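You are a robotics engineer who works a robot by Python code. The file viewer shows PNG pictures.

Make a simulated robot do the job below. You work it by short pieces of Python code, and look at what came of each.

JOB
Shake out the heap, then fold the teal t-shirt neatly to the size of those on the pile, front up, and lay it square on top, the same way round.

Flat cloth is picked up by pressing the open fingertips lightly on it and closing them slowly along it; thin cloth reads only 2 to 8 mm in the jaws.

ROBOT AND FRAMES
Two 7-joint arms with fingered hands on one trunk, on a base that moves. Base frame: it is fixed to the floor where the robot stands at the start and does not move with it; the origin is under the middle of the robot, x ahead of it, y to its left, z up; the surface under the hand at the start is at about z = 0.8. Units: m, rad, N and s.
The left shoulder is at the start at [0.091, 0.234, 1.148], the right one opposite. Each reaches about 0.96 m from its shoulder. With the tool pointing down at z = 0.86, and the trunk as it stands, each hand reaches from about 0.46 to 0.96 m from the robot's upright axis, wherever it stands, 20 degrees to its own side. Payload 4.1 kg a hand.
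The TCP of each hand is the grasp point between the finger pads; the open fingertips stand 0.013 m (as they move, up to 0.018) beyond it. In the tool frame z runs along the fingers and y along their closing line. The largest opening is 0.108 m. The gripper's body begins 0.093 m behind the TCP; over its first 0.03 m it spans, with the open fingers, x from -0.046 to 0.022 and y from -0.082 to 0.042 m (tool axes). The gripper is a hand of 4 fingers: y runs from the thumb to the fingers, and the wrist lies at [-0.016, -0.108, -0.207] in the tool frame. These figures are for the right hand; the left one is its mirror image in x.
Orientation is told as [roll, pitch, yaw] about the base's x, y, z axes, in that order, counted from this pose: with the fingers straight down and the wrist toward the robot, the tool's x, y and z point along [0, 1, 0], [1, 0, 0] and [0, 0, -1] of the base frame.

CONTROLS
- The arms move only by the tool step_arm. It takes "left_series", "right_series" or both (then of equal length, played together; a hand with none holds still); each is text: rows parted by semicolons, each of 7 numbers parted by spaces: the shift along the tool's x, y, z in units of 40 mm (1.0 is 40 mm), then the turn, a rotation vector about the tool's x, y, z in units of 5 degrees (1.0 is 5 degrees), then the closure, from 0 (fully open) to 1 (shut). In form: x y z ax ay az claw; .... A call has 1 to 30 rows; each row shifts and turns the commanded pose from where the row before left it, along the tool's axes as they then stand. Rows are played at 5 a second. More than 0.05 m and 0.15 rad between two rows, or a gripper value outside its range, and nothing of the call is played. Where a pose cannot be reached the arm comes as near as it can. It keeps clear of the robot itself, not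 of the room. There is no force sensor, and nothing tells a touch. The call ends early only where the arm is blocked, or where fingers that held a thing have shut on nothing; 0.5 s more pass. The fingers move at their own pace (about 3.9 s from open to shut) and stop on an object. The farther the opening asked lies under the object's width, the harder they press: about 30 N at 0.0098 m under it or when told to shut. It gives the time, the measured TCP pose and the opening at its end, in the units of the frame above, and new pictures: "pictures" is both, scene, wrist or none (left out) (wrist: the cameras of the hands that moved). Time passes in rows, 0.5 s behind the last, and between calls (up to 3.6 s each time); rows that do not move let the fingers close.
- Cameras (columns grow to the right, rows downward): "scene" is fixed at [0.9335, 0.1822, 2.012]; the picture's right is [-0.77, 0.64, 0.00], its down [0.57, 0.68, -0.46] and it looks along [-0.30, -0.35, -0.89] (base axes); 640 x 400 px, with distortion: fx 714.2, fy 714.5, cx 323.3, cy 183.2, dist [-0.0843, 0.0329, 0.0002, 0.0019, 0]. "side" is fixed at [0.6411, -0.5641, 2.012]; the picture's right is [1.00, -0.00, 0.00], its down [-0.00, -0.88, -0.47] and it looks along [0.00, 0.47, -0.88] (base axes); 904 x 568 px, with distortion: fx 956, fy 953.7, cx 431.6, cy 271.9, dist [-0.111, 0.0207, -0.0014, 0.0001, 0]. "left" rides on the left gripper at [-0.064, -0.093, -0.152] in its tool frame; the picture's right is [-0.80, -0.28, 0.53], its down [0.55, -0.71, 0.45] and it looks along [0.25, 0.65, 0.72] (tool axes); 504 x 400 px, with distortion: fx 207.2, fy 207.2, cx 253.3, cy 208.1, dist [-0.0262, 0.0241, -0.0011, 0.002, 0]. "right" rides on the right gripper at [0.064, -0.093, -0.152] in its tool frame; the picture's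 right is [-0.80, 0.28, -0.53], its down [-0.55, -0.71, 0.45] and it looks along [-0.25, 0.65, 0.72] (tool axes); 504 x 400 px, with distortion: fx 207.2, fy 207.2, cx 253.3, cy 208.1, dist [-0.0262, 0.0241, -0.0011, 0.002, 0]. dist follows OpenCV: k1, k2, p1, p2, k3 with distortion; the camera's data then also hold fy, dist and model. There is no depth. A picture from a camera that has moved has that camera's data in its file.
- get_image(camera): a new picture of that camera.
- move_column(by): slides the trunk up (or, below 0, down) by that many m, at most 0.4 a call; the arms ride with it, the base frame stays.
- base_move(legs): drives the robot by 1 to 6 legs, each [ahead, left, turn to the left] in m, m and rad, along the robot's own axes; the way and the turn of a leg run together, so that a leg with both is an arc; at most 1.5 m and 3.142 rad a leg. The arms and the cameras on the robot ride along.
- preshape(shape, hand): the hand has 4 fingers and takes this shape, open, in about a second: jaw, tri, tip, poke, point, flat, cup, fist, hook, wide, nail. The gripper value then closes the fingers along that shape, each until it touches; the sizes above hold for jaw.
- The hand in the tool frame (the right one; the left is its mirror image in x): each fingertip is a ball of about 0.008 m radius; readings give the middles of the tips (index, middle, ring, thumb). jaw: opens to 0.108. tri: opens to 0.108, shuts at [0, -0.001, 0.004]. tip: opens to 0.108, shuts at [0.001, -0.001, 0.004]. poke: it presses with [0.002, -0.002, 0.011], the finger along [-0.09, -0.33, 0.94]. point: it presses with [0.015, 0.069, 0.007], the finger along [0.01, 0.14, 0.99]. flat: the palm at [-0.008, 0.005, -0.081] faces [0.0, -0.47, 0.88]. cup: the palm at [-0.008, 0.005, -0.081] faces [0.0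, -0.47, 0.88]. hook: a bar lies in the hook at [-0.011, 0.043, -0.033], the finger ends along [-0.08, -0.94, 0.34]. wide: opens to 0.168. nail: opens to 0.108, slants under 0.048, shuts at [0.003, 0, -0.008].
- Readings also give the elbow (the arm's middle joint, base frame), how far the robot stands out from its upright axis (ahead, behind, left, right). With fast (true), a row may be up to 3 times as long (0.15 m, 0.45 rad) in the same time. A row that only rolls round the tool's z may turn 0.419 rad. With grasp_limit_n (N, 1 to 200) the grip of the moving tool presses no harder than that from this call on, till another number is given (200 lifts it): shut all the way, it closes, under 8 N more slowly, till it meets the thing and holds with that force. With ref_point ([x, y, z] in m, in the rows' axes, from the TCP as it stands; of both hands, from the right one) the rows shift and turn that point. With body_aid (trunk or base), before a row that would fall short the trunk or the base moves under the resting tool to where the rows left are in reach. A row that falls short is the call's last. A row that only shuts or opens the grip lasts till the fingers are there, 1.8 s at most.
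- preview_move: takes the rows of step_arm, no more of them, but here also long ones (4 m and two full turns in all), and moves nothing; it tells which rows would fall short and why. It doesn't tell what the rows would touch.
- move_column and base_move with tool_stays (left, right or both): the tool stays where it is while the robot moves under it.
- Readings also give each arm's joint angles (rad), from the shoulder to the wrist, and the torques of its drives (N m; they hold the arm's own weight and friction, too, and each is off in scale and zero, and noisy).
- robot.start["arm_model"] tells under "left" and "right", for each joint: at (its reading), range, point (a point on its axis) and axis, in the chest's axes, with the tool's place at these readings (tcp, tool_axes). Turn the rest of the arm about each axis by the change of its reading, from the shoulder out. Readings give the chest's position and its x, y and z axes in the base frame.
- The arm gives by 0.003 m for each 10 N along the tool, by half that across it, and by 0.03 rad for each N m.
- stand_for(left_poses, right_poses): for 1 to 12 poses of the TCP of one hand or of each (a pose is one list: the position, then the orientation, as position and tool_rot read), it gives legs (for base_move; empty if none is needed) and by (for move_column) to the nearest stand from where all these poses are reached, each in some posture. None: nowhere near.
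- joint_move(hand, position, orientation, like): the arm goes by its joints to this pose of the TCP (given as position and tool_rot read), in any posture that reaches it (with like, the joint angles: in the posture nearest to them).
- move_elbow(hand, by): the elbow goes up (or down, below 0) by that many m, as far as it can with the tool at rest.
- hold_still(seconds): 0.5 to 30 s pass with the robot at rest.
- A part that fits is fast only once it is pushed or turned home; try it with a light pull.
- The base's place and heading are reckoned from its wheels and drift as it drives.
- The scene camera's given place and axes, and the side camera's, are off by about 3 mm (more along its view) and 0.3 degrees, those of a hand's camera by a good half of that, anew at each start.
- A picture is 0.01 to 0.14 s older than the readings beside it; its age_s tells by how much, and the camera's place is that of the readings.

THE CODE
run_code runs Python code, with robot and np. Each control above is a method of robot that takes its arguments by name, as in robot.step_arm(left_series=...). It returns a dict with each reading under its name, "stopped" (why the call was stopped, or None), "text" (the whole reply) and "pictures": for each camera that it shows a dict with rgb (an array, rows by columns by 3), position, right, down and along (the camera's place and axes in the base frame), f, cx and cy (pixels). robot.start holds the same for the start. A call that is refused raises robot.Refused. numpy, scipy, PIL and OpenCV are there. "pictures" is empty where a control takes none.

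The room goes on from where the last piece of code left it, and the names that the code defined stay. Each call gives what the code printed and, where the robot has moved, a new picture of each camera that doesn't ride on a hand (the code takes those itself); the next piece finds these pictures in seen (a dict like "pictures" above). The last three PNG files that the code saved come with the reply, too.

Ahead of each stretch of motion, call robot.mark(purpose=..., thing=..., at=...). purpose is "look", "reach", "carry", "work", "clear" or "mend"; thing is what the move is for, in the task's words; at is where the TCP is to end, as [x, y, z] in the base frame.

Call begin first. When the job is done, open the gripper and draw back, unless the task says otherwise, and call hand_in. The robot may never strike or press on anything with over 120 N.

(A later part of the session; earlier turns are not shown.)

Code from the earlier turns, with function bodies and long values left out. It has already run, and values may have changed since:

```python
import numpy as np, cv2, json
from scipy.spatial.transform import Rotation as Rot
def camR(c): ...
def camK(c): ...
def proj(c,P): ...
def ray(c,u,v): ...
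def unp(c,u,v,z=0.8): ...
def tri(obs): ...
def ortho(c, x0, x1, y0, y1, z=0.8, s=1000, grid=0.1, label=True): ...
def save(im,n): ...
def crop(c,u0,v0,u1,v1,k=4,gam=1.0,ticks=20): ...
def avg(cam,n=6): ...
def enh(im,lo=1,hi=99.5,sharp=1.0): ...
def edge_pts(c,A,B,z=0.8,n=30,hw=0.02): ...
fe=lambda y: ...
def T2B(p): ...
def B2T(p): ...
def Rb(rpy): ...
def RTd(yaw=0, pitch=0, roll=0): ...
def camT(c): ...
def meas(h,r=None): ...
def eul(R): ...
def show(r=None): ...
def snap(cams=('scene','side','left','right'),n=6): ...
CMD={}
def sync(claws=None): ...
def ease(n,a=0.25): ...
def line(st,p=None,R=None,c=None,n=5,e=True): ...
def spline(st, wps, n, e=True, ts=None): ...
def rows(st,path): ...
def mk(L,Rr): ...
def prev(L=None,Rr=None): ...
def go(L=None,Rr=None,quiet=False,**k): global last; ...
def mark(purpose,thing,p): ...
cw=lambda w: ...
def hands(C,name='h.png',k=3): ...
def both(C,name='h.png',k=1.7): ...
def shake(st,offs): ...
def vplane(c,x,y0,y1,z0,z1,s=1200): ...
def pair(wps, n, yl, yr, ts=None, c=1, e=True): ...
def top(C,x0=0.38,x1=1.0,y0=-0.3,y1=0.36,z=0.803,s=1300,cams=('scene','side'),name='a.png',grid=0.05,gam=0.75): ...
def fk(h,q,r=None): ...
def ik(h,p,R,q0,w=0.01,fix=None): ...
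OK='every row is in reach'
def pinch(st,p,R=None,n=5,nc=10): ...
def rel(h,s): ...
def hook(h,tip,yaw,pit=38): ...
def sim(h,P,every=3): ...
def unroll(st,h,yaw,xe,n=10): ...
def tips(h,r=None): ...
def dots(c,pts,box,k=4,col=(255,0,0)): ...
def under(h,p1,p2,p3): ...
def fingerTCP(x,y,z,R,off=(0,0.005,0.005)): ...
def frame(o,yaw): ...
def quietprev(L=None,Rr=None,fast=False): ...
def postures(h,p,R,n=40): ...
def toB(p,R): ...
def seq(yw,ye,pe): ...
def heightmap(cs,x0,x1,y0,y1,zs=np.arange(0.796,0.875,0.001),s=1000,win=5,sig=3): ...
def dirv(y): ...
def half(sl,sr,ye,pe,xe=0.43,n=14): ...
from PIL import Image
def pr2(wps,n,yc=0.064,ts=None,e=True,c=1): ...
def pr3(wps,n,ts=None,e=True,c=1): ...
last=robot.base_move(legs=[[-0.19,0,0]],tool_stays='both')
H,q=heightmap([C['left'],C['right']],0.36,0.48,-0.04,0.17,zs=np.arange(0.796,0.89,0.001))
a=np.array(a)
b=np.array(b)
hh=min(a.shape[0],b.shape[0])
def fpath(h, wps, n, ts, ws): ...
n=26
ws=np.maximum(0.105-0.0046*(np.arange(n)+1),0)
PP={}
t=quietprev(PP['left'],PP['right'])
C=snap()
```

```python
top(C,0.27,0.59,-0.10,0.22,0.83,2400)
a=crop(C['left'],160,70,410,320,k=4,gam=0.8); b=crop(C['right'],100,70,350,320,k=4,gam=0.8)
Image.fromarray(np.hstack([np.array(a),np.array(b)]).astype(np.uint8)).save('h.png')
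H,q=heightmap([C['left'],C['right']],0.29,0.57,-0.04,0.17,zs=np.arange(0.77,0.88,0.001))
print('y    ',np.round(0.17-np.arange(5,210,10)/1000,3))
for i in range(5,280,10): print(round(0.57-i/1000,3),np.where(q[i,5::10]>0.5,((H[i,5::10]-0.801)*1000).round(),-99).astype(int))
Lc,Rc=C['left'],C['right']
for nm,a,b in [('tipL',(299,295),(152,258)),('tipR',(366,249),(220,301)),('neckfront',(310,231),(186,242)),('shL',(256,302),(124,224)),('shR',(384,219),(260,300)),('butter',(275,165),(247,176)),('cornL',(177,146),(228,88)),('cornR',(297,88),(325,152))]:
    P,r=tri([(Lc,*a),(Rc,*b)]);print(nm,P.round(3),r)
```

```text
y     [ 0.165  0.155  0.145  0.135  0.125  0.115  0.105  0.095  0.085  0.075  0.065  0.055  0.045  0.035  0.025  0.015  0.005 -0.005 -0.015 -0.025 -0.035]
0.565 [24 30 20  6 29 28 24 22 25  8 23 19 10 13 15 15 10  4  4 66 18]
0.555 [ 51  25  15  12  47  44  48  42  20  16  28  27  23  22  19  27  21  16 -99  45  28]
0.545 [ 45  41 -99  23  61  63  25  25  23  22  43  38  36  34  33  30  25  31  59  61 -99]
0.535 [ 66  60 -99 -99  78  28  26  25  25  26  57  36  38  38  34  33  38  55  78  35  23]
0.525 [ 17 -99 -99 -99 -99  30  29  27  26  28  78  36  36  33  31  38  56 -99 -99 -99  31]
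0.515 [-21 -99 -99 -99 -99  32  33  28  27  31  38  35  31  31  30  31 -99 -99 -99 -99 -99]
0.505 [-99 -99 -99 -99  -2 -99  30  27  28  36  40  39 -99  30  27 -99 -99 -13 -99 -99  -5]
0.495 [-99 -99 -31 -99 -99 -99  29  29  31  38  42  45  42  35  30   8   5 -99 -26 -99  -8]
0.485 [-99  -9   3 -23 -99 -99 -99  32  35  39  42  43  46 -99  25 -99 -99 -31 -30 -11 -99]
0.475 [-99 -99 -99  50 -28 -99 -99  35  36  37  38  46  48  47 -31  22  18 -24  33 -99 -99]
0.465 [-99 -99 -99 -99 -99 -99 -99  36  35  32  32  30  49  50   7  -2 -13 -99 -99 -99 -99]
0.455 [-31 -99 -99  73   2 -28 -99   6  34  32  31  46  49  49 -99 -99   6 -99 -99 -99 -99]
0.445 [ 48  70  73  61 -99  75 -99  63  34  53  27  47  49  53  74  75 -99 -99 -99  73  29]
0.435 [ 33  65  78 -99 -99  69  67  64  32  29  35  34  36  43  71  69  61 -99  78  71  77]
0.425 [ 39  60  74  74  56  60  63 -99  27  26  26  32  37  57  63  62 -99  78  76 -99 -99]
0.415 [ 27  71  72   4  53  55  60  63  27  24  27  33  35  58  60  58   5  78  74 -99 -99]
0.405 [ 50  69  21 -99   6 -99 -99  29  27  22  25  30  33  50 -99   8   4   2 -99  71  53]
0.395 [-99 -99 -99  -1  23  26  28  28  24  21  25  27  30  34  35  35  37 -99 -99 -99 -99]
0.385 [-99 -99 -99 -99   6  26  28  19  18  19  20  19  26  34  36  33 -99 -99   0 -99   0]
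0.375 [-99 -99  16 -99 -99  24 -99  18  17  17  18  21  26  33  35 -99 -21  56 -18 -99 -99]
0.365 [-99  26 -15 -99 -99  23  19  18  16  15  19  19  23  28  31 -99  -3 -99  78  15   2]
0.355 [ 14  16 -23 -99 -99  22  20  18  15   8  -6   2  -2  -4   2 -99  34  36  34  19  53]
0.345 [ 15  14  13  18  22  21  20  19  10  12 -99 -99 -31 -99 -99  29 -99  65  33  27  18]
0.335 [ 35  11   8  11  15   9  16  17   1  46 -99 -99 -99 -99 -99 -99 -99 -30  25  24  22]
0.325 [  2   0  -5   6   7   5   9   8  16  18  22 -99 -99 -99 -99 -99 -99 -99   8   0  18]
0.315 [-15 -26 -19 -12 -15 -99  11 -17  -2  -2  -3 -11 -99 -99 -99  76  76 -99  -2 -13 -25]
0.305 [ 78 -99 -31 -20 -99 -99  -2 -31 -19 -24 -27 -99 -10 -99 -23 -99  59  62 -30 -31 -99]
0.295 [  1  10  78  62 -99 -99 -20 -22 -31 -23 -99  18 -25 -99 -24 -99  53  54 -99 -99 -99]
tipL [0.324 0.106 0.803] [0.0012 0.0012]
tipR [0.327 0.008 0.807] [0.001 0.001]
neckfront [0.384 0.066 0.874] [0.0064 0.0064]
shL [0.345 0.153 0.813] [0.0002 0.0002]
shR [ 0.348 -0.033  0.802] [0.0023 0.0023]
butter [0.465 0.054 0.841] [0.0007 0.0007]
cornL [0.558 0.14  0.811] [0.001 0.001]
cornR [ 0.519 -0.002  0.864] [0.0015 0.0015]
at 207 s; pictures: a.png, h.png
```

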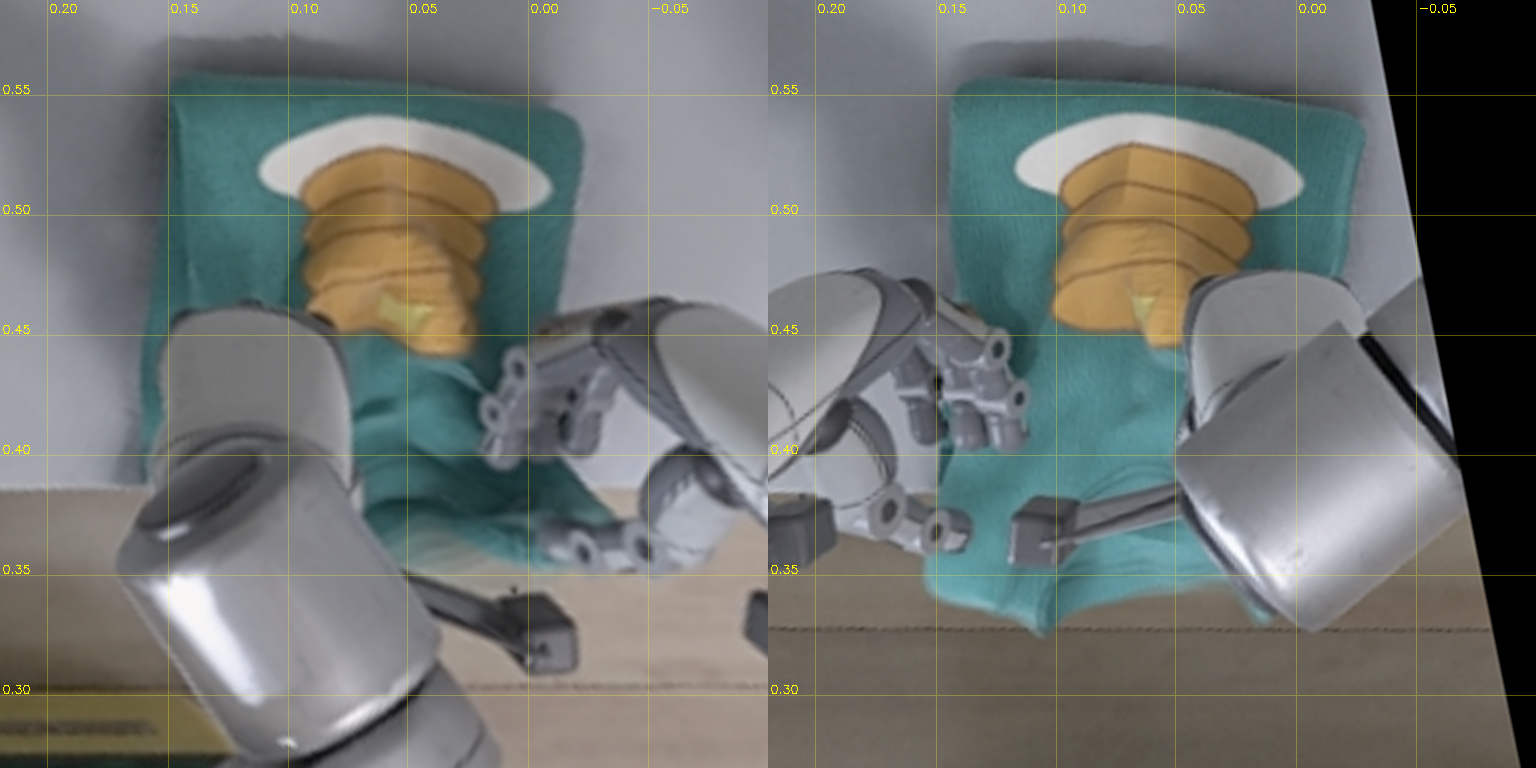

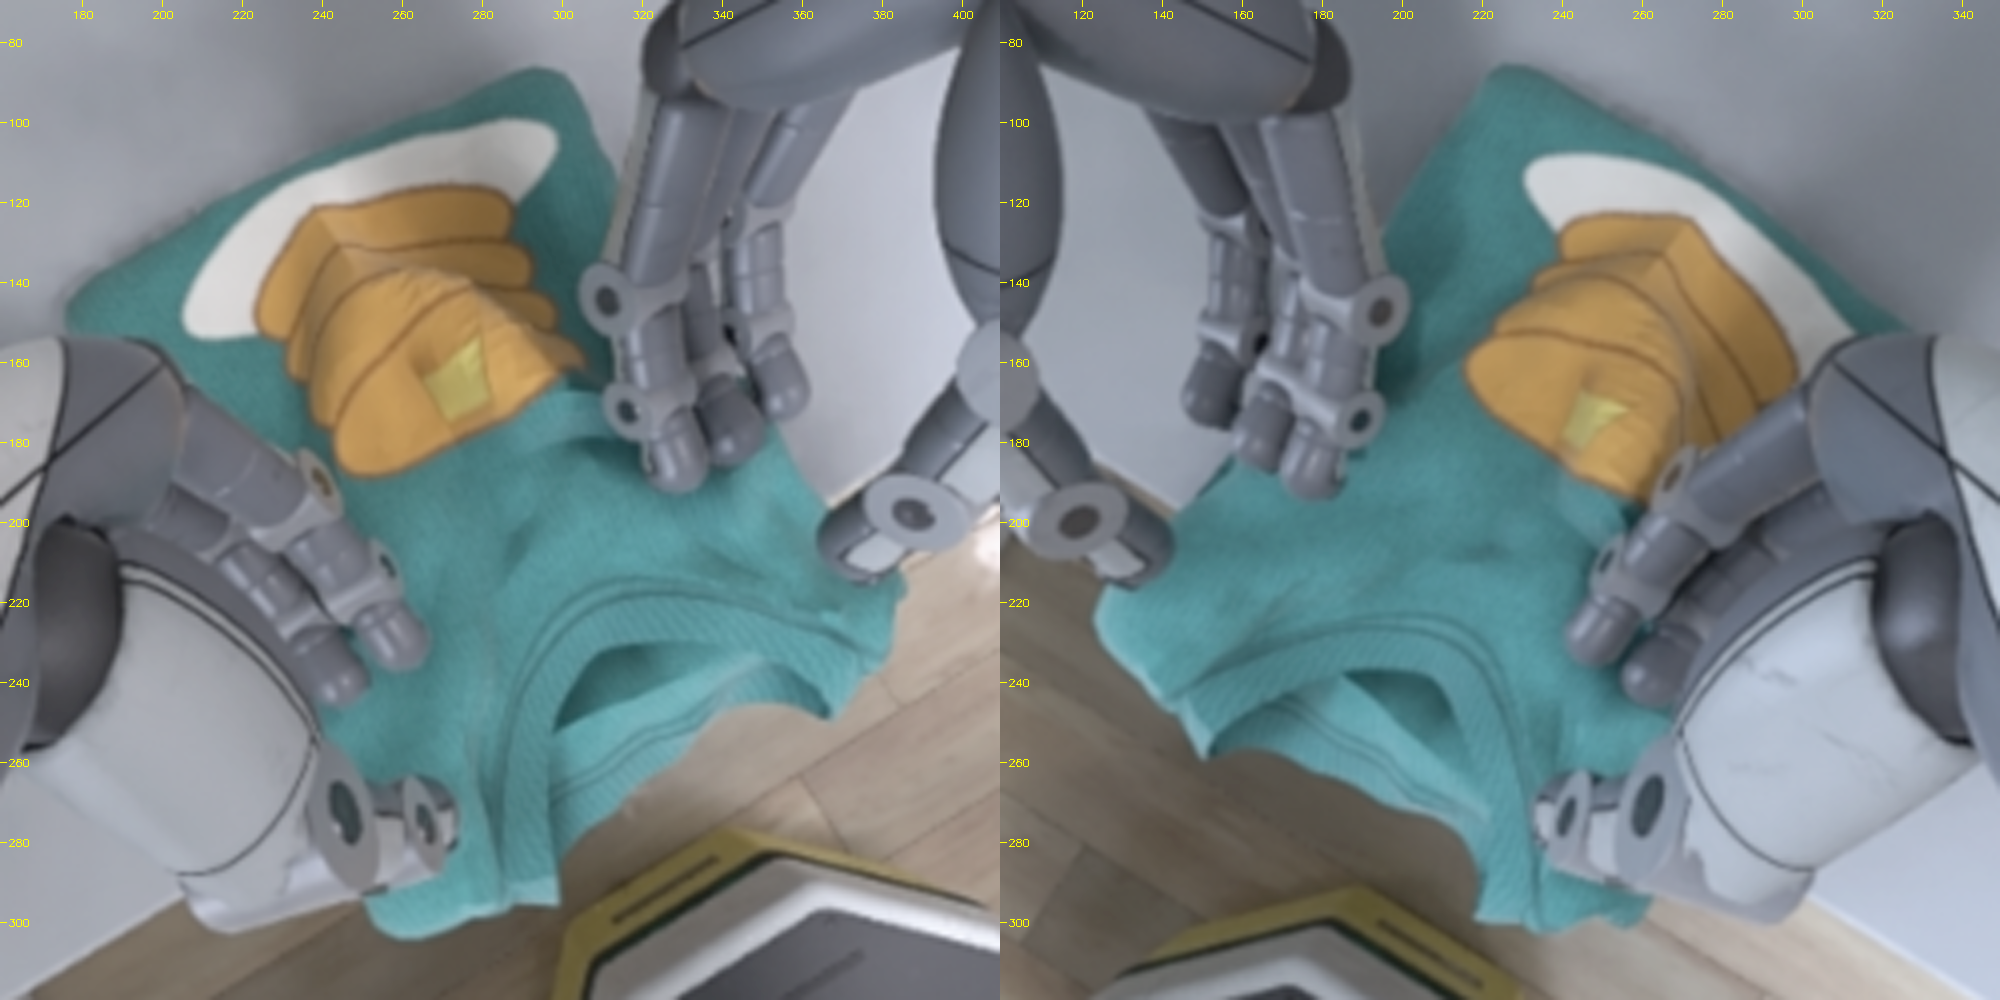

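```python
mark('work','teal t-shirt (smooth the ridge out of the chest)',[0.45,0.064,0.84])
n=18; w=0.028
PP={}
for h,s,y,y2,z in (('left',1,0.101,0.114,0.828),('right',-1,0.030,0.009,0.826)):
    R_=RTd(-s*10,27,-s*25)
    PP[h]=fpath(h,[([0.448,y+s*0.006,0.864],RTd(-s*10,30,-s*23)),([0.468,y,0.852],R_),([0.468,y,z],R_),([0.468,y2,z-0.001],R_),([0.468,y2+s*0.003,0.85],R_)],n,[0,3,5.5,9.5,15,18],np.full(n,w))
t=quietprev(PP['left'],PP['right']);print(t)
if OK in t: go(PP['left'],PP['right'])
C=snap(); both(C); top(C,0.27,0.59,-0.10,0.22,0.83,2400)
print(tips('left').round(3),tips('right').round(3))
```

```text
every row is in reach
t 211.4 stopped None
left [0.4509 0.1216 0.8628] ypr [ -9.9  27.1 -24.9] w 0.0292 elb [0.17 0.42 1.12] q [ 1.3   0.85 -1.26  1.5   1.64 -1.09  0.92] tau [24.6, 10.44, 9.04, 0.14, -0.83, 0.49, 0.12]
right [0.4513 0.0012 0.8635] ypr [10.2 27.2 24.8] w 0.0288 elb [ 0.19 -0.29  1.  ] q [ 1.1   0.36 -0.53  0.98 -2.07  1.5  -2.55] tau [36.62, 5.37, 5.52, 7.15, 0.8, -0.25, 0.01]
base [-0.2574 -0.0082] -0.31 chest z 1.13
 err left [ 0.3 -0.1 -0.4] [0.1 0.1 0. ]; err right [ 0.7 -0.   0.3] [-0.2  0.2  0.3];
["left joints allow a turn about the tool's z of: [1.396, -1.571]", "right joints allow a turn about the tool's z of: [1.222, -0.349]"]
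[[0.469 0.109 0.853]
 [0.468 0.126 0.846]
 [0.469 0.145 0.842]
 [0.43  0.125 0.871]] [[ 0.468  0.014  0.854]
 [ 0.468 -0.003  0.847]
 [ 0.47  -0.02   0.843]
 [ 0.43  -0.002  0.871]]
at 212 s; pictures: scene, side, h.png, a.png
```

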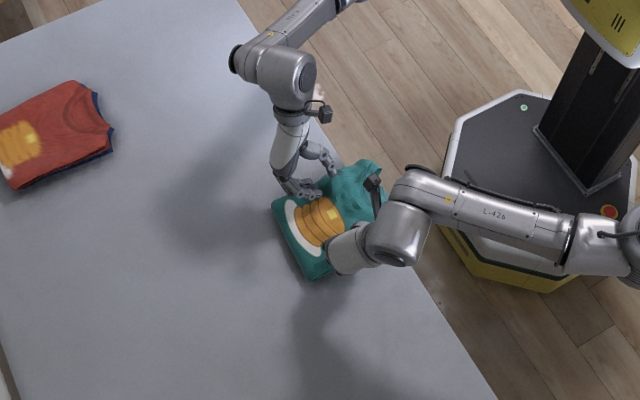

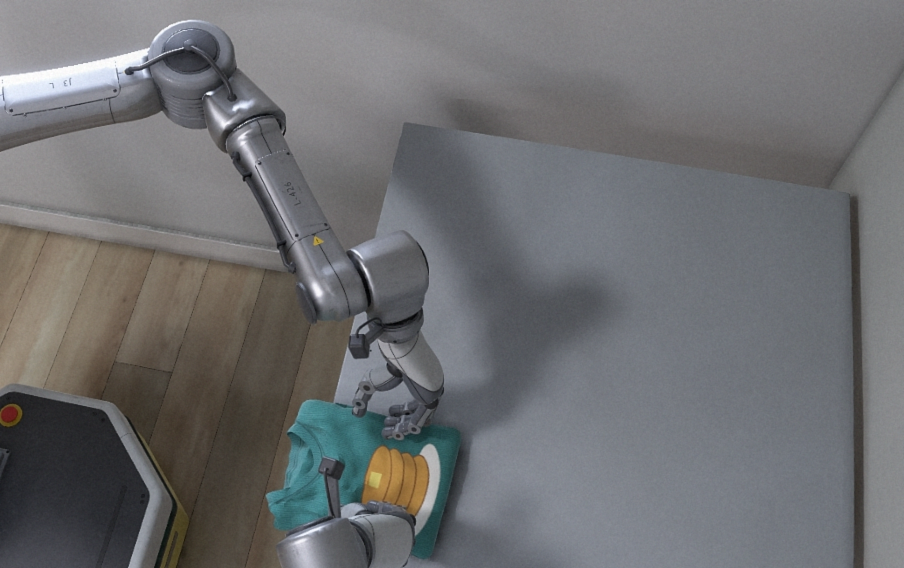

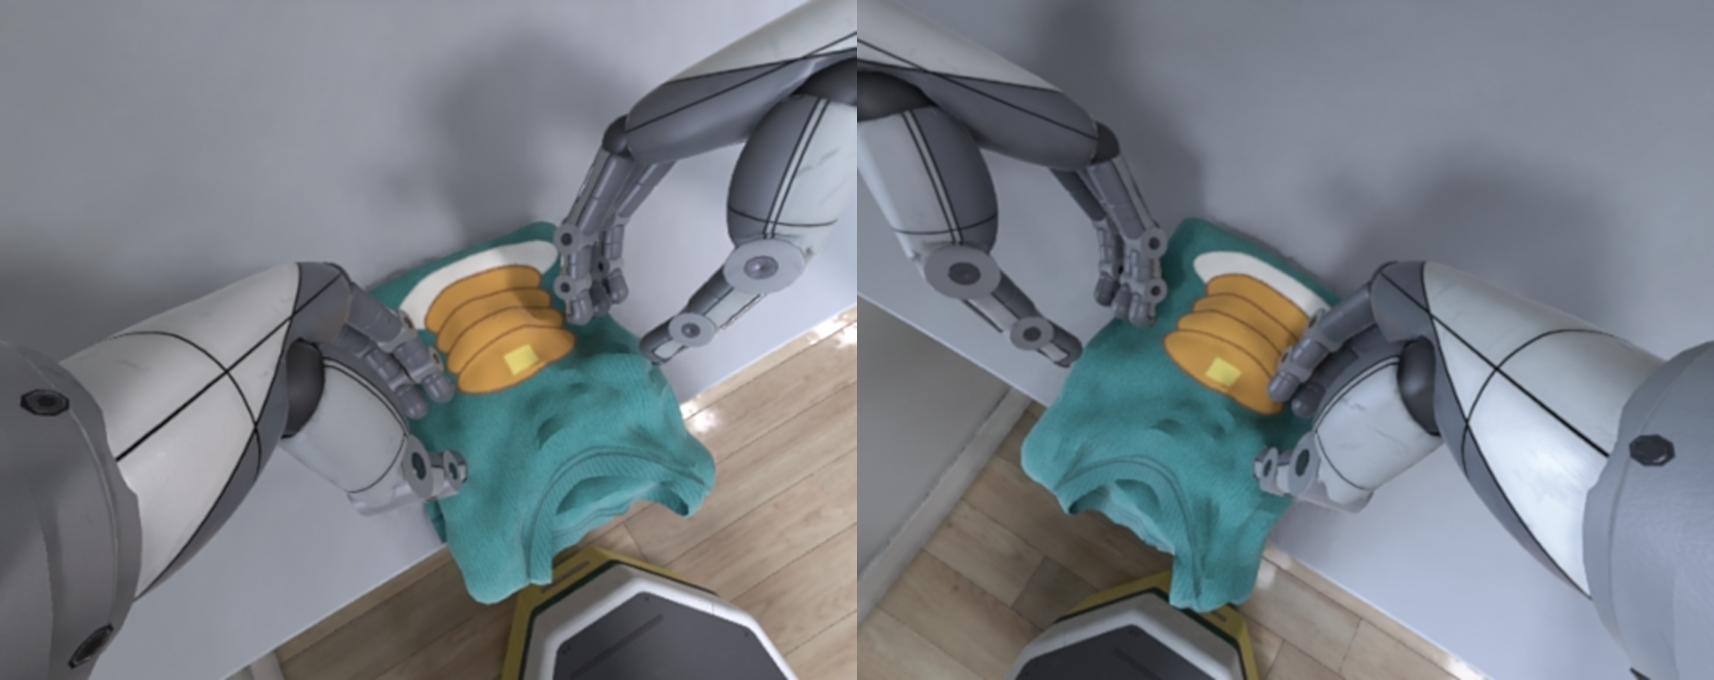

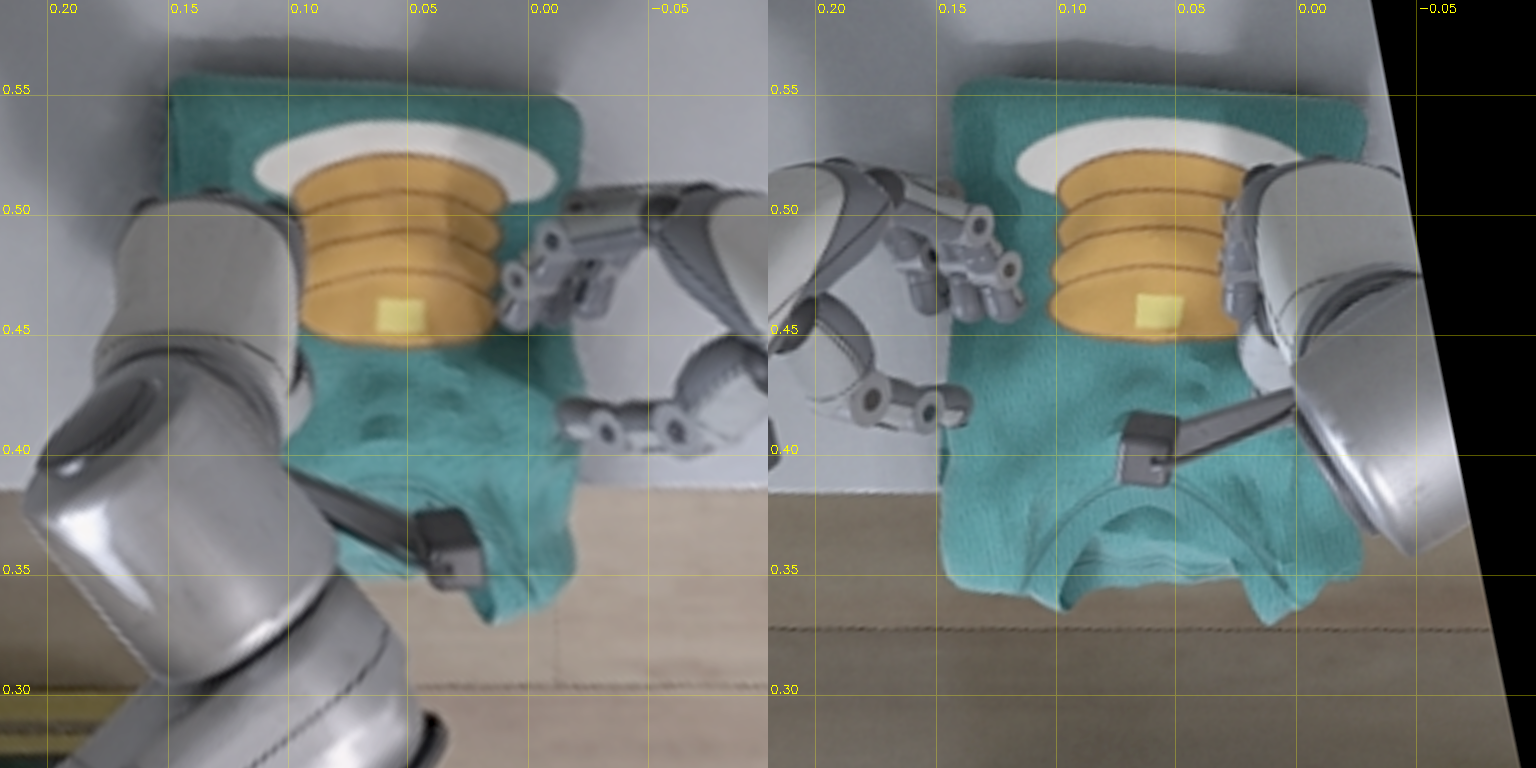

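```python
H,q=heightmap([C['left'],C['right']],0.29,0.57,-0.04,0.17,zs=np.arange(0.77,0.88,0.001))
print('y    ',np.round(0.17-np.arange(5,210,10)/1000,3))
for i in range(5,280,10): print(round(0.57-i/1000,3),np.where(q[i,5::10]>0.5,((H[i,5::10]-0.801)*1000).round(),-99).astype(int))
a=crop(C['left'],180,110,440,370,k=4,gam=0.8); b=crop(C['right'],60,110,320,370,k=4,gam=0.8)
Image.fromarray(np.hstack([np.array(a),np.array(b)]).astype(np.uint8)).save('h.png')
top(C,0.29,0.59,-0.12,0.25,0.801,2000,cams=('left','right'))
```

```text
y     [ 0.165  0.155  0.145  0.135  0.125  0.115  0.105  0.095  0.085  0.075  0.065  0.055  0.045  0.035  0.025  0.015  0.005 -0.005 -0.015 -0.025 -0.035]
0.565 [  0 -99 -99 -99  48  18  23  30  33  34 -24  34  25   7   6   8 -99 -99 -99  16  19]
0.555 [-99  10  25  26 -99  19  24  54  52  15  15  14  14  17  18  14 -20 -99  30  20  12]
0.545 [ 19   6  10  28 -99  38  28  30  31  30  29  27  29  28  28  26 -99 -99  52  22  17]
0.535 [ 42 -99 -99 -12 -31  52  29  29  30  30  30  31  29  28  29  31 -99 -99  74 -31 -99]
0.525 [-27 -15 -99  20  55 -99  71  27  28  30  29  29  28  27  27 -99 -99 -99 -99 -99 -99]
0.515 [-30 -99 -31 -31 -31 -99 -99  25  27  30  30  27  23  22  18 -99 -99  46 -99 -99 -99]
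0.505 [-99 -99 -99 -99  26 -99  20  25  26  30  31  27  24  21  21 -99 -31  26  -9 -99 -99]
0.495 [-21  67 -99  54  76 -99  57  26  29  33  34  31  27  23  21 -99  10  78 -99 -99  69]
0.485 [ 53  58 -99  49  71  62 -99  29  30  33  32  31  29  25 -99  63  62  71 -99  64  61]
0.475 [ 39  56  55  44  68  55 -99  30  31  32  29  28  28  25 -99  56  56  55 -99  58 -20]
0.465 [ -8  53  54  20  20  50  48  31  31  30  28  28  28  28  24  17  20  21 -11  58 -99]
0.455 [ -1  78  66  28  30  29  32  33  32  29  28  31  71  31  27  23  21  20 -99 -99  76]
0.445 [-99 -99 -99  38  35  34  34  34  33  29  27  32  35  35  35  29  39  25 -99 -99 -99]
0.435 [-99 -99 -99 -99 -99 -99  35  33  30  29  32  35  35  34  37  42 -99 -99 -99  13 -99]
0.425 [ 44 -99 -99   5 -99 -99  32  28  29  30  34  37  38  38  39  39 -99 -99 -15  42   6]
0.415 [ 78  71 -26 -23 -99  26  26  27  30  34  36  39  39  40  41  41 -29  39  30 -99  60]
0.405 [ 57  65   7 -99  28  26  35  30  30  33  34  33  36  39  41  41  43  40 -99  47  25]
0.395 [ -3   0   1 -99  26  29  29 -99  26  27  32  17  29  33  35  32  34 -99 -99  19  28]
0.385 [ -4   1  54 -99  27  27 -99  19  21  24  26  19  77  33  34  32  32  72  76  19  11]
0.375 [ -1  11  11 -99  26 -99   4  16  16  18  21  19  25  33  34  34  32  -1  59 -99  28]
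0.365 [-99  10  11 -99  22  17  13 -27 -31  12  17  15  17  50  29  31  31  28  18   9  10]
0.355 [-99  21   4  12  17  11  10 -99   0   1  -2  -6  -1   9  30  31  31 -99 -99 -31 -31]
0.345 [-99   1  -1  -2   1 -31 -31   9  -8 -12 -27 -26 -99 -99 -31 -99 -99 -99 -99 -99 -31]
0.335 [-99  -5  -6 -21 -11  -5 -31 -99 -31  21 -99 -31 -99 -99 -99 -99 -18  -6 -99 -99 -99]
0.325 [-99 -99 -31 -30 -99  64  62   3  -1   5   4 -99 -99 -99 -99 -99 -22 -99 -99 -99 -99]
0.315 [-99 -99  34 -31 -99  63 -18 -20 -20  76  78 -31 -99 -99 -99 -99 -99 -99   2  -1 -99]
0.305 [-99 -99 -99 -99   4  53  33 -99 -99 -99  66 -99 -99 -99  63 -99 -99 -20 -18 -17 -18]
0.295 [-99 -99 -99 -99 -10  -5  27 -99 -99 -99  78 -99 -99 -99 -99  38  20 -31 -30 -99 -30]
at 212 s; pictures: a.png
```

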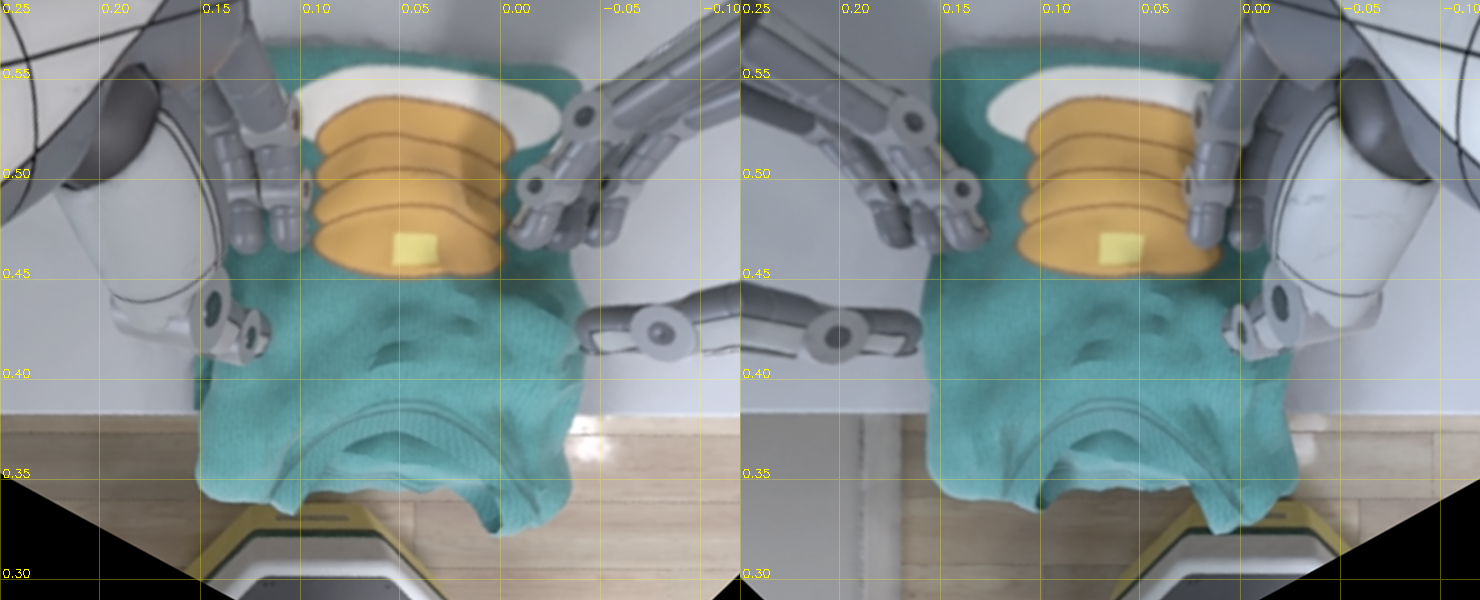

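```python
def best(h,p,R,zs=(0.8,0.85,0.9,0.95,1.0,1.05,1.1)):
    out=[]
    q0=np.array(last[h+'_joint angles'])
    q0,e,pts=ik(h,np.array(p),R,q0,0.002)
    for z in zs:
        q,e,pts=ik(h,np.array(p),R,q0,0.001,fix=z)
        a,b,_=fk(h,q)
        if e<0.002 and Rot.from_matrix(b@R.T).magnitude()<0.01 and abs(pts[3][2]-z)<0.01: out.append((z,q.round(2).tolist(),pts[3].round(2).tolist()))
    return out
for nm,p in (('grasp',[0.372,0.008,0.807]),('pre',[0.39,-0.015,0.795]),('place',[0.83-0.357,0.008-0.05,0.86]),('far',[0.96-0.357,0.008-0.05,0.98])):
    for yw,pt in ((35,-30),(45,-30),(45,-38),(40,-20),(30,-20)):
        o=best('right',p,RTd(yw,pt))
        print(nm,yw,pt,[a[0] for a in o],o[-1][1:] if o else None)
```

```text
grasp 35 -30 [0.85, 0.9, 0.95] ([0.81, 0.71, -0.95, 1.91, -2.85, 0.76, -2.27], [0.11, -0.43, 0.95])
grasp 45 -30 [0.9, 0.95, 1.0, 1.05] ([1.1, 0.83, -1.29, 1.86, -2.86, 0.5, -2.01], [0.15, -0.44, 1.05])
grasp 45 -38 [0.9, 0.95] ([0.77, 0.77, -0.96, 1.84, -2.82, 0.41, -2.37], [0.09, -0.45, 0.95])
grasp 40 -20 [0.9, 0.95, 1.0, 1.05, 1.1] ([1.29, 0.79, -1.45, 1.83, -2.66, 0.64, -1.97], [0.18, -0.41, 1.1])
grasp 30 -20 [0.85, 0.9, 0.95, 1.0, 1.05, 1.1] ([1.31, 0.75, -1.46, 1.88, -2.76, 0.87, -1.76], [0.19, -0.4, 1.1])
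pre 35 -30 [0.85, 0.9, 0.95] ([0.79, 0.74, -0.93, 1.84, -2.81, 0.67, -2.33], [0.1, -0.45, 0.95])
pre 45 -30 [0.9, 0.95, 1.0, 1.05] ([1.09, 0.86, -1.31, 1.79, -2.86, 0.41, -2.02], [0.14, -0.45, 1.05])
pre 45 -38 [0.9, 0.95] ([0.75, 0.79, -0.95, 1.75, -2.7, 0.3, -2.5], [0.08, -0.46, 0.95])
pre 40 -20 [0.9, 0.95, 1.0, 1.05, 1.1] ([1.28, 0.82, -1.47, 1.76, -2.65, 0.55, -2.0], [0.17, -0.42, 1.1])
pre 30 -20 [0.85, 0.9, 0.95, 1.0, 1.05, 1.1] ([1.3, 0.78, -1.48, 1.83, -2.77, 0.79, -1.77], [0.18, -0.41, 1.1])
place 35 -30 [0.95, 1.0, 1.05, 1.1] ([1.24, 0.87, -1.32, 1.65, -2.69, 0.46, -2.02], [0.16, -0.44, 1.1])
place 45 -30 [1.05, 1.1] ([1.25, 0.88, -1.41, 1.47, -2.02, 0.14, -2.75], [0.16, -0.44, 1.1])
place 45 -38 [1.05] ([1.07, 0.87, -1.2, 1.5, -2.25, 0.09, -2.67], [0.14, -0.46, 1.05])
place 40 -20 [1.0, 1.05, 1.1] ([1.26, 0.84, -1.31, 1.46, -2.01, 0.43, -2.72], [0.17, -0.43, 1.1])
place 30 -20 [0.9, 0.95, 1.0, 1.05, 1.1] ([1.26, 0.82, -1.27, 1.57, -2.38, 0.64, -2.28], [0.17, -0.42, 1.1])
far 35 -30 [] None
far 45 -30 [] None
far 45 -38 [] None
far 40 -20 [] None
far 30 -20 [] None
at 212 s; pictures: none, as the robot has not moved
```

```python
mark('reach','teal t-shirt (collar end, at the table edge)',[0.39,0.066,0.83])
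n=20
ws=np.minimum(0.029+0.0042*(np.arange(n)+1),0.069)
PP={}
for h,s,y,yw in (('left',1,0.122,42),('right',-1,0.011,45)):
    PP[h]=fpath(h,[([0.452,y+s*0.004,0.872],RTd(-s*20,14,-s*16)),([0.432,y+s*0.004,0.876],RTd(-s*35,-8,-s*6)),([0.422,y,0.868],RTd(-s*yw,-22,0)),([0.421,y,0.852],RTd(-s*yw,-28,0))],n,[0,5,12,17,20],ws)
t=quietprev(PP['left'],PP['right']);print(t)
for h in PP:
    for i in (4,9,12,15,17,19):
        p,R,c=PP[h][i];w=ws[i];print(h,i,'thumb',(p+R@np.array([0.004*(1 if h=='left' else -1),-w/2-0.008,0.003])).round(3))
sim('right',PP['right'],4)
```

```text
every row is in reach
left 4 thumb [0.394 0.151 0.888]
left 9 thumb [0.366 0.172 0.873]
left 12 thumb [0.365 0.178 0.86 ]
left 15 thumb [0.364 0.178 0.843]
left 17 thumb [0.366 0.177 0.831]
left 19 thumb [0.368 0.176 0.813]
right 4 thumb [ 0.394 -0.018  0.888]
right 9 thumb [ 0.366 -0.039  0.873]
right 12 thumb [ 0.365 -0.046  0.86 ]
right 15 thumb [ 0.367 -0.047  0.843]
right 17 thumb [ 0.369 -0.047  0.831]
right 19 thumb [ 0.37  -0.045  0.813]
right 3 [ 1.07  0.43 -0.58  1.22 -2.11  1.47 -2.63] 0.0 elb [ 0.18 -0.32  1.  ] wr [ 0.41 -0.09  1.1 ]
right 7 [ 0.98  0.51 -0.59  1.47 -2.17  1.36 -2.71] 0.0 elb [ 0.16 -0.36  0.98] wr [ 0.35 -0.11  1.09]
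right 11 [ 0.88  0.59 -0.6   1.65 -2.23  1.18 -2.85] 0.0 elb [ 0.14 -0.39  0.96] wr [ 0.31 -0.13  1.06]
right 15 [ 0.76  0.63 -0.61  1.73 -2.24  0.93 -3.  ] 0.0 elb [ 0.1  -0.42  0.93] wr [ 0.28 -0.15  1.02]
right 19 [ 0.71  0.7  -0.71  1.73 -2.27  0.64 -3.  ] 0.0 elb [ 0.09 -0.44  0.93] wr [ 0.27 -0.16  0.97]
at 212 s; pictures: scene, side
```

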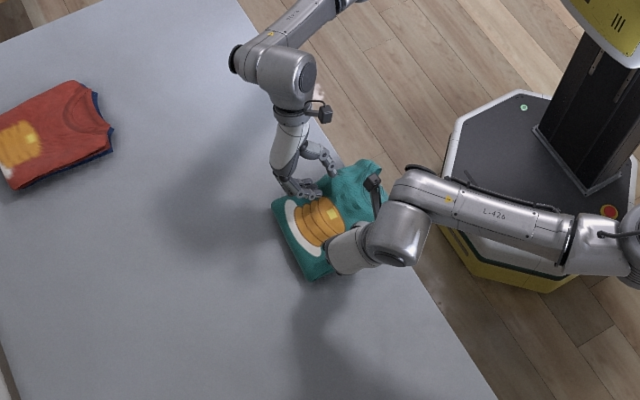

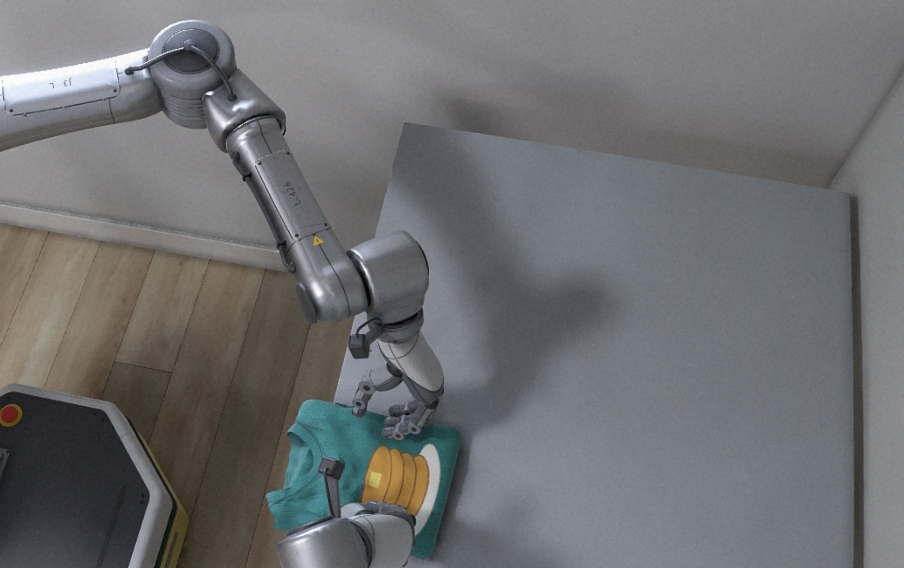

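```python
PP={}
for h,s,y,yw in (('left',1,0.122,38),('right',-1,0.010,39)):
    PP[h]=fpath(h,[([0.452,y+s*0.004,0.872],RTd(-s*20,14,-s*16)),([0.432,y+s*0.004,0.876],RTd(-s*33,-8,-s*6)),([0.421,y+s*0.002,0.868],RTd(-s*yw,-22,0)),([0.420,y+s*0.002,0.848],RTd(-s*yw,-28,0))],n,[0,5,12,17,20],ws)
t=quietprev(PP['left'],PP['right']);print(t)
if OK in t: go(PP['left'],PP['right'])
C=snap(); both(C,k=1.9); top(C,0.27,0.59,-0.10,0.22,0.815,2400)
print(tips('left').round(3),tips('right').round(3))
```

```text
every row is in reach
t 216.6 stopped None
left [0.3887 0.1488 0.8319] ypr [-38.1 -28.    0.2] w 0.0685 elb [0.02 0.53 0.98] q [ 0.62  1.04 -1.02  2.03  0.2  -0.47  0.97] tau [16.03, 12.2, 7.4, 2.93, -1.19, 0.54, 0.27]
right [ 0.3887 -0.017   0.8319] ypr [ 39.2 -27.8  -0.1] w 0.0685 elb [ 0.09 -0.45  0.94] q [ 0.74  0.72 -0.77  1.83 -2.52  0.72 -2.68] tau [26.84, 5.86, 6.81, 5.86, 0.23, -0.83, 0.02]
base [-0.2574 -0.0082] -0.31 chest z 1.1301
 err left [-0.3  0.5  0.3] [ 0.1 -0.1 -0. ]; err right [-0.7 -0.2  0.3] [-0.2  0.1  0.1];
["left joints allow a turn about the tool's z of: [5.236, -1.92]", "right joints allow a turn about the tool's z of: [0.349, -0.349]"]
[[0.414 0.118 0.848]
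 [0.425 0.133 0.848]
 [0.436 0.147 0.853]
 [0.363 0.174 0.81 ]] [[ 0.413  0.014  0.848]
 [ 0.426  0.     0.848]
 [ 0.435 -0.014  0.851]
 [ 0.363 -0.043  0.81 ]]
at 218 s; pictures: scene, side, h.png, a.png
```

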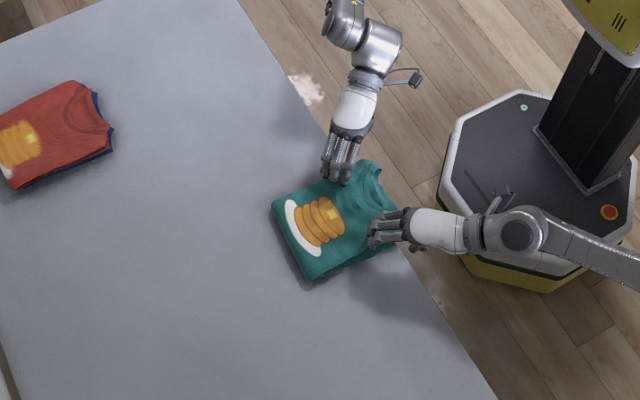

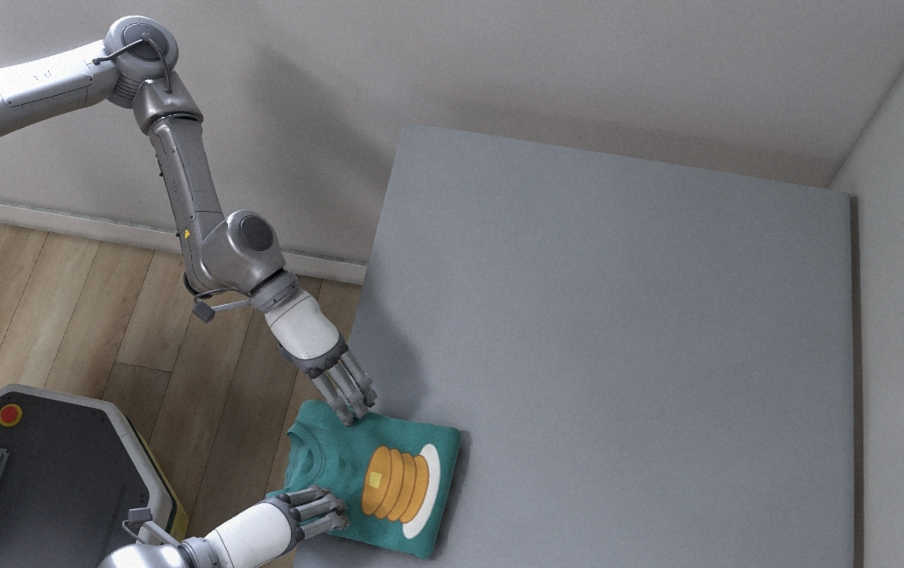

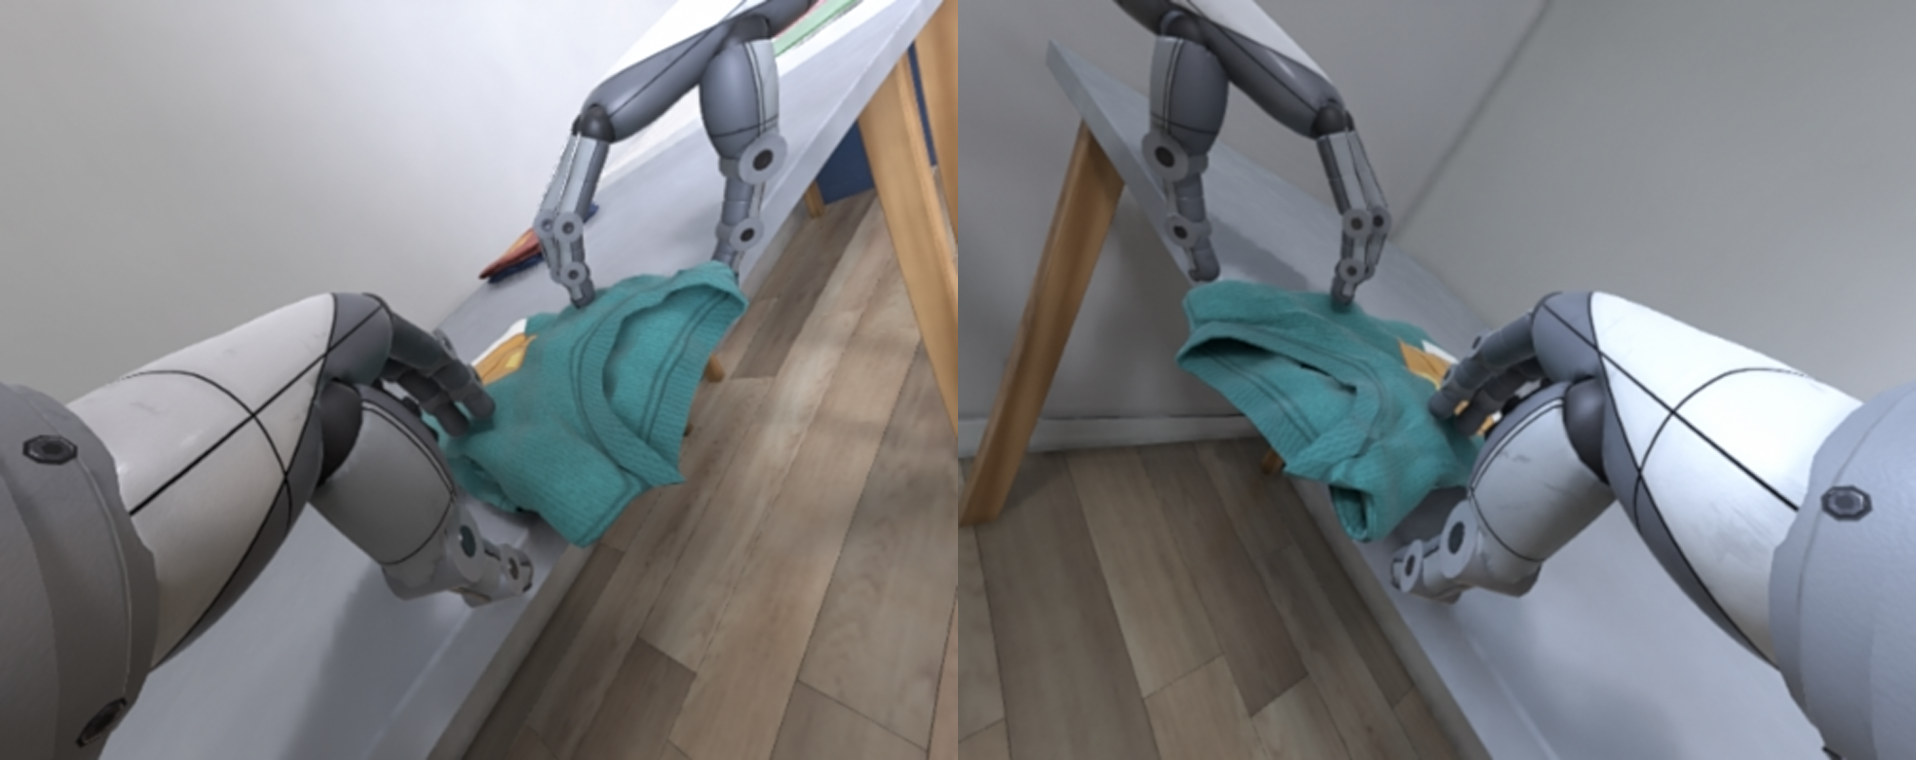

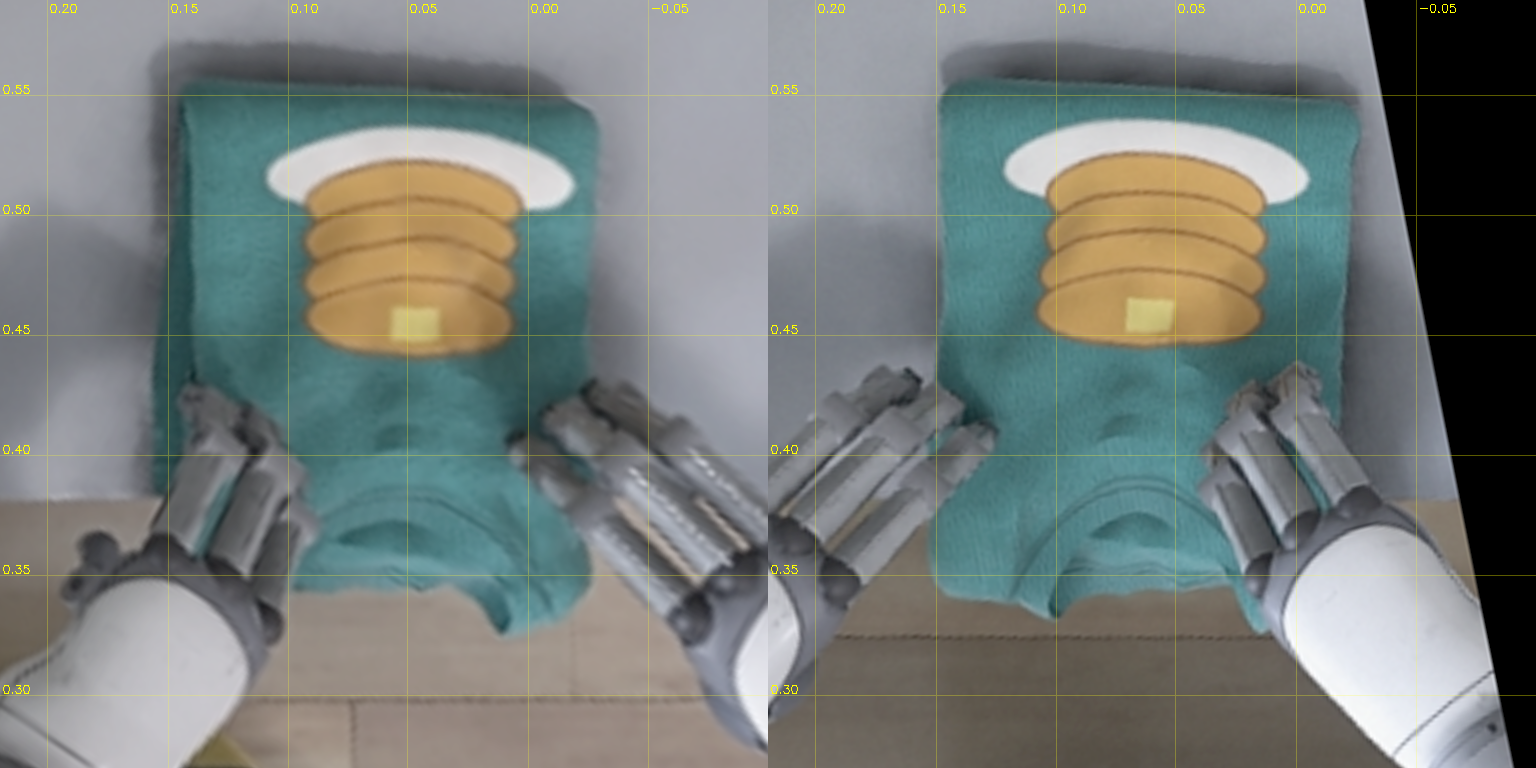

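```python
mark('reach','teal t-shirt (pinch collar end and hem at the table edge)',[0.373,0.066,0.81])
n=14
ws=np.r_[np.full(6,0.0685),0.0685-0.0043*(np.arange(8)+1)]
PP={}
for h,s,y,yw in (('left',1,0.124,38),('right',-1,0.011,39)):
    PP[h]=fpath(h,[([0.420,y,0.822],RTd(-s*yw,-28,0)),([0.420,y,0.8125],RTd(-s*yw,-28,0)),([0.400,y,0.8125],RTd(-s*yw,-31,0))],n,[0,3,6,14],ws)
t=quietprev(PP['left'],PP['right']);print(t)
if OK in t: go(PP['left'],PP['right'])
C=snap(); both(C,k=1.9); top(C,0.27,0.59,-0.10,0.22,0.815,2400)
print(tips('left').round(3),tips('right').round(3))
```

```text
every row is in reach
t 221.1 stopped None
left [0.3803 0.1391 0.8044] ypr [-37.7 -31.2  -0.2] w 0.0442 elb [-0.    0.52  0.94] q [ 0.5   0.96 -0.96  1.98  0.06 -0.42  0.98] tau [13.27, 11.31, 5.38, 3.43, -0.55, 0.13, 0.26]
right [ 0.3814 -0.0047  0.8055] ypr [ 39.1 -31.4  -0.2] w 0.0401 elb [ 0.07 -0.44  0.91] q [ 0.66  0.67 -0.76  1.83 -2.64  0.64 -2.66] tau [21.59, 5.66, 4.5, 5.5, 0.43, 0.04, -0.05]
base [-0.2574 -0.0082] -0.31 chest z 1.1306
 err left [-0.4  0.   1.9] [-0.3 -0.   0.2]; err right [ 0.4 -0.4  3. ] [ 0.1 -0.4 -0. ];
["left joints allow a turn about the tool's z of: [5.236, -2.269]", "right joints allow a turn about the tool's z of: [0.349, -2.269]"]
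[[0.398 0.114 0.818]
 [0.412 0.127 0.82 ]
 [0.417 0.146 0.818]
 [0.367 0.151 0.792]] [[ 0.397  0.018  0.817]
 [ 0.409  0.005  0.817]
 [ 0.415 -0.012  0.819]
 [ 0.367 -0.02   0.789]]
at 222 s; pictures: scene, side, h.png, a.png
```

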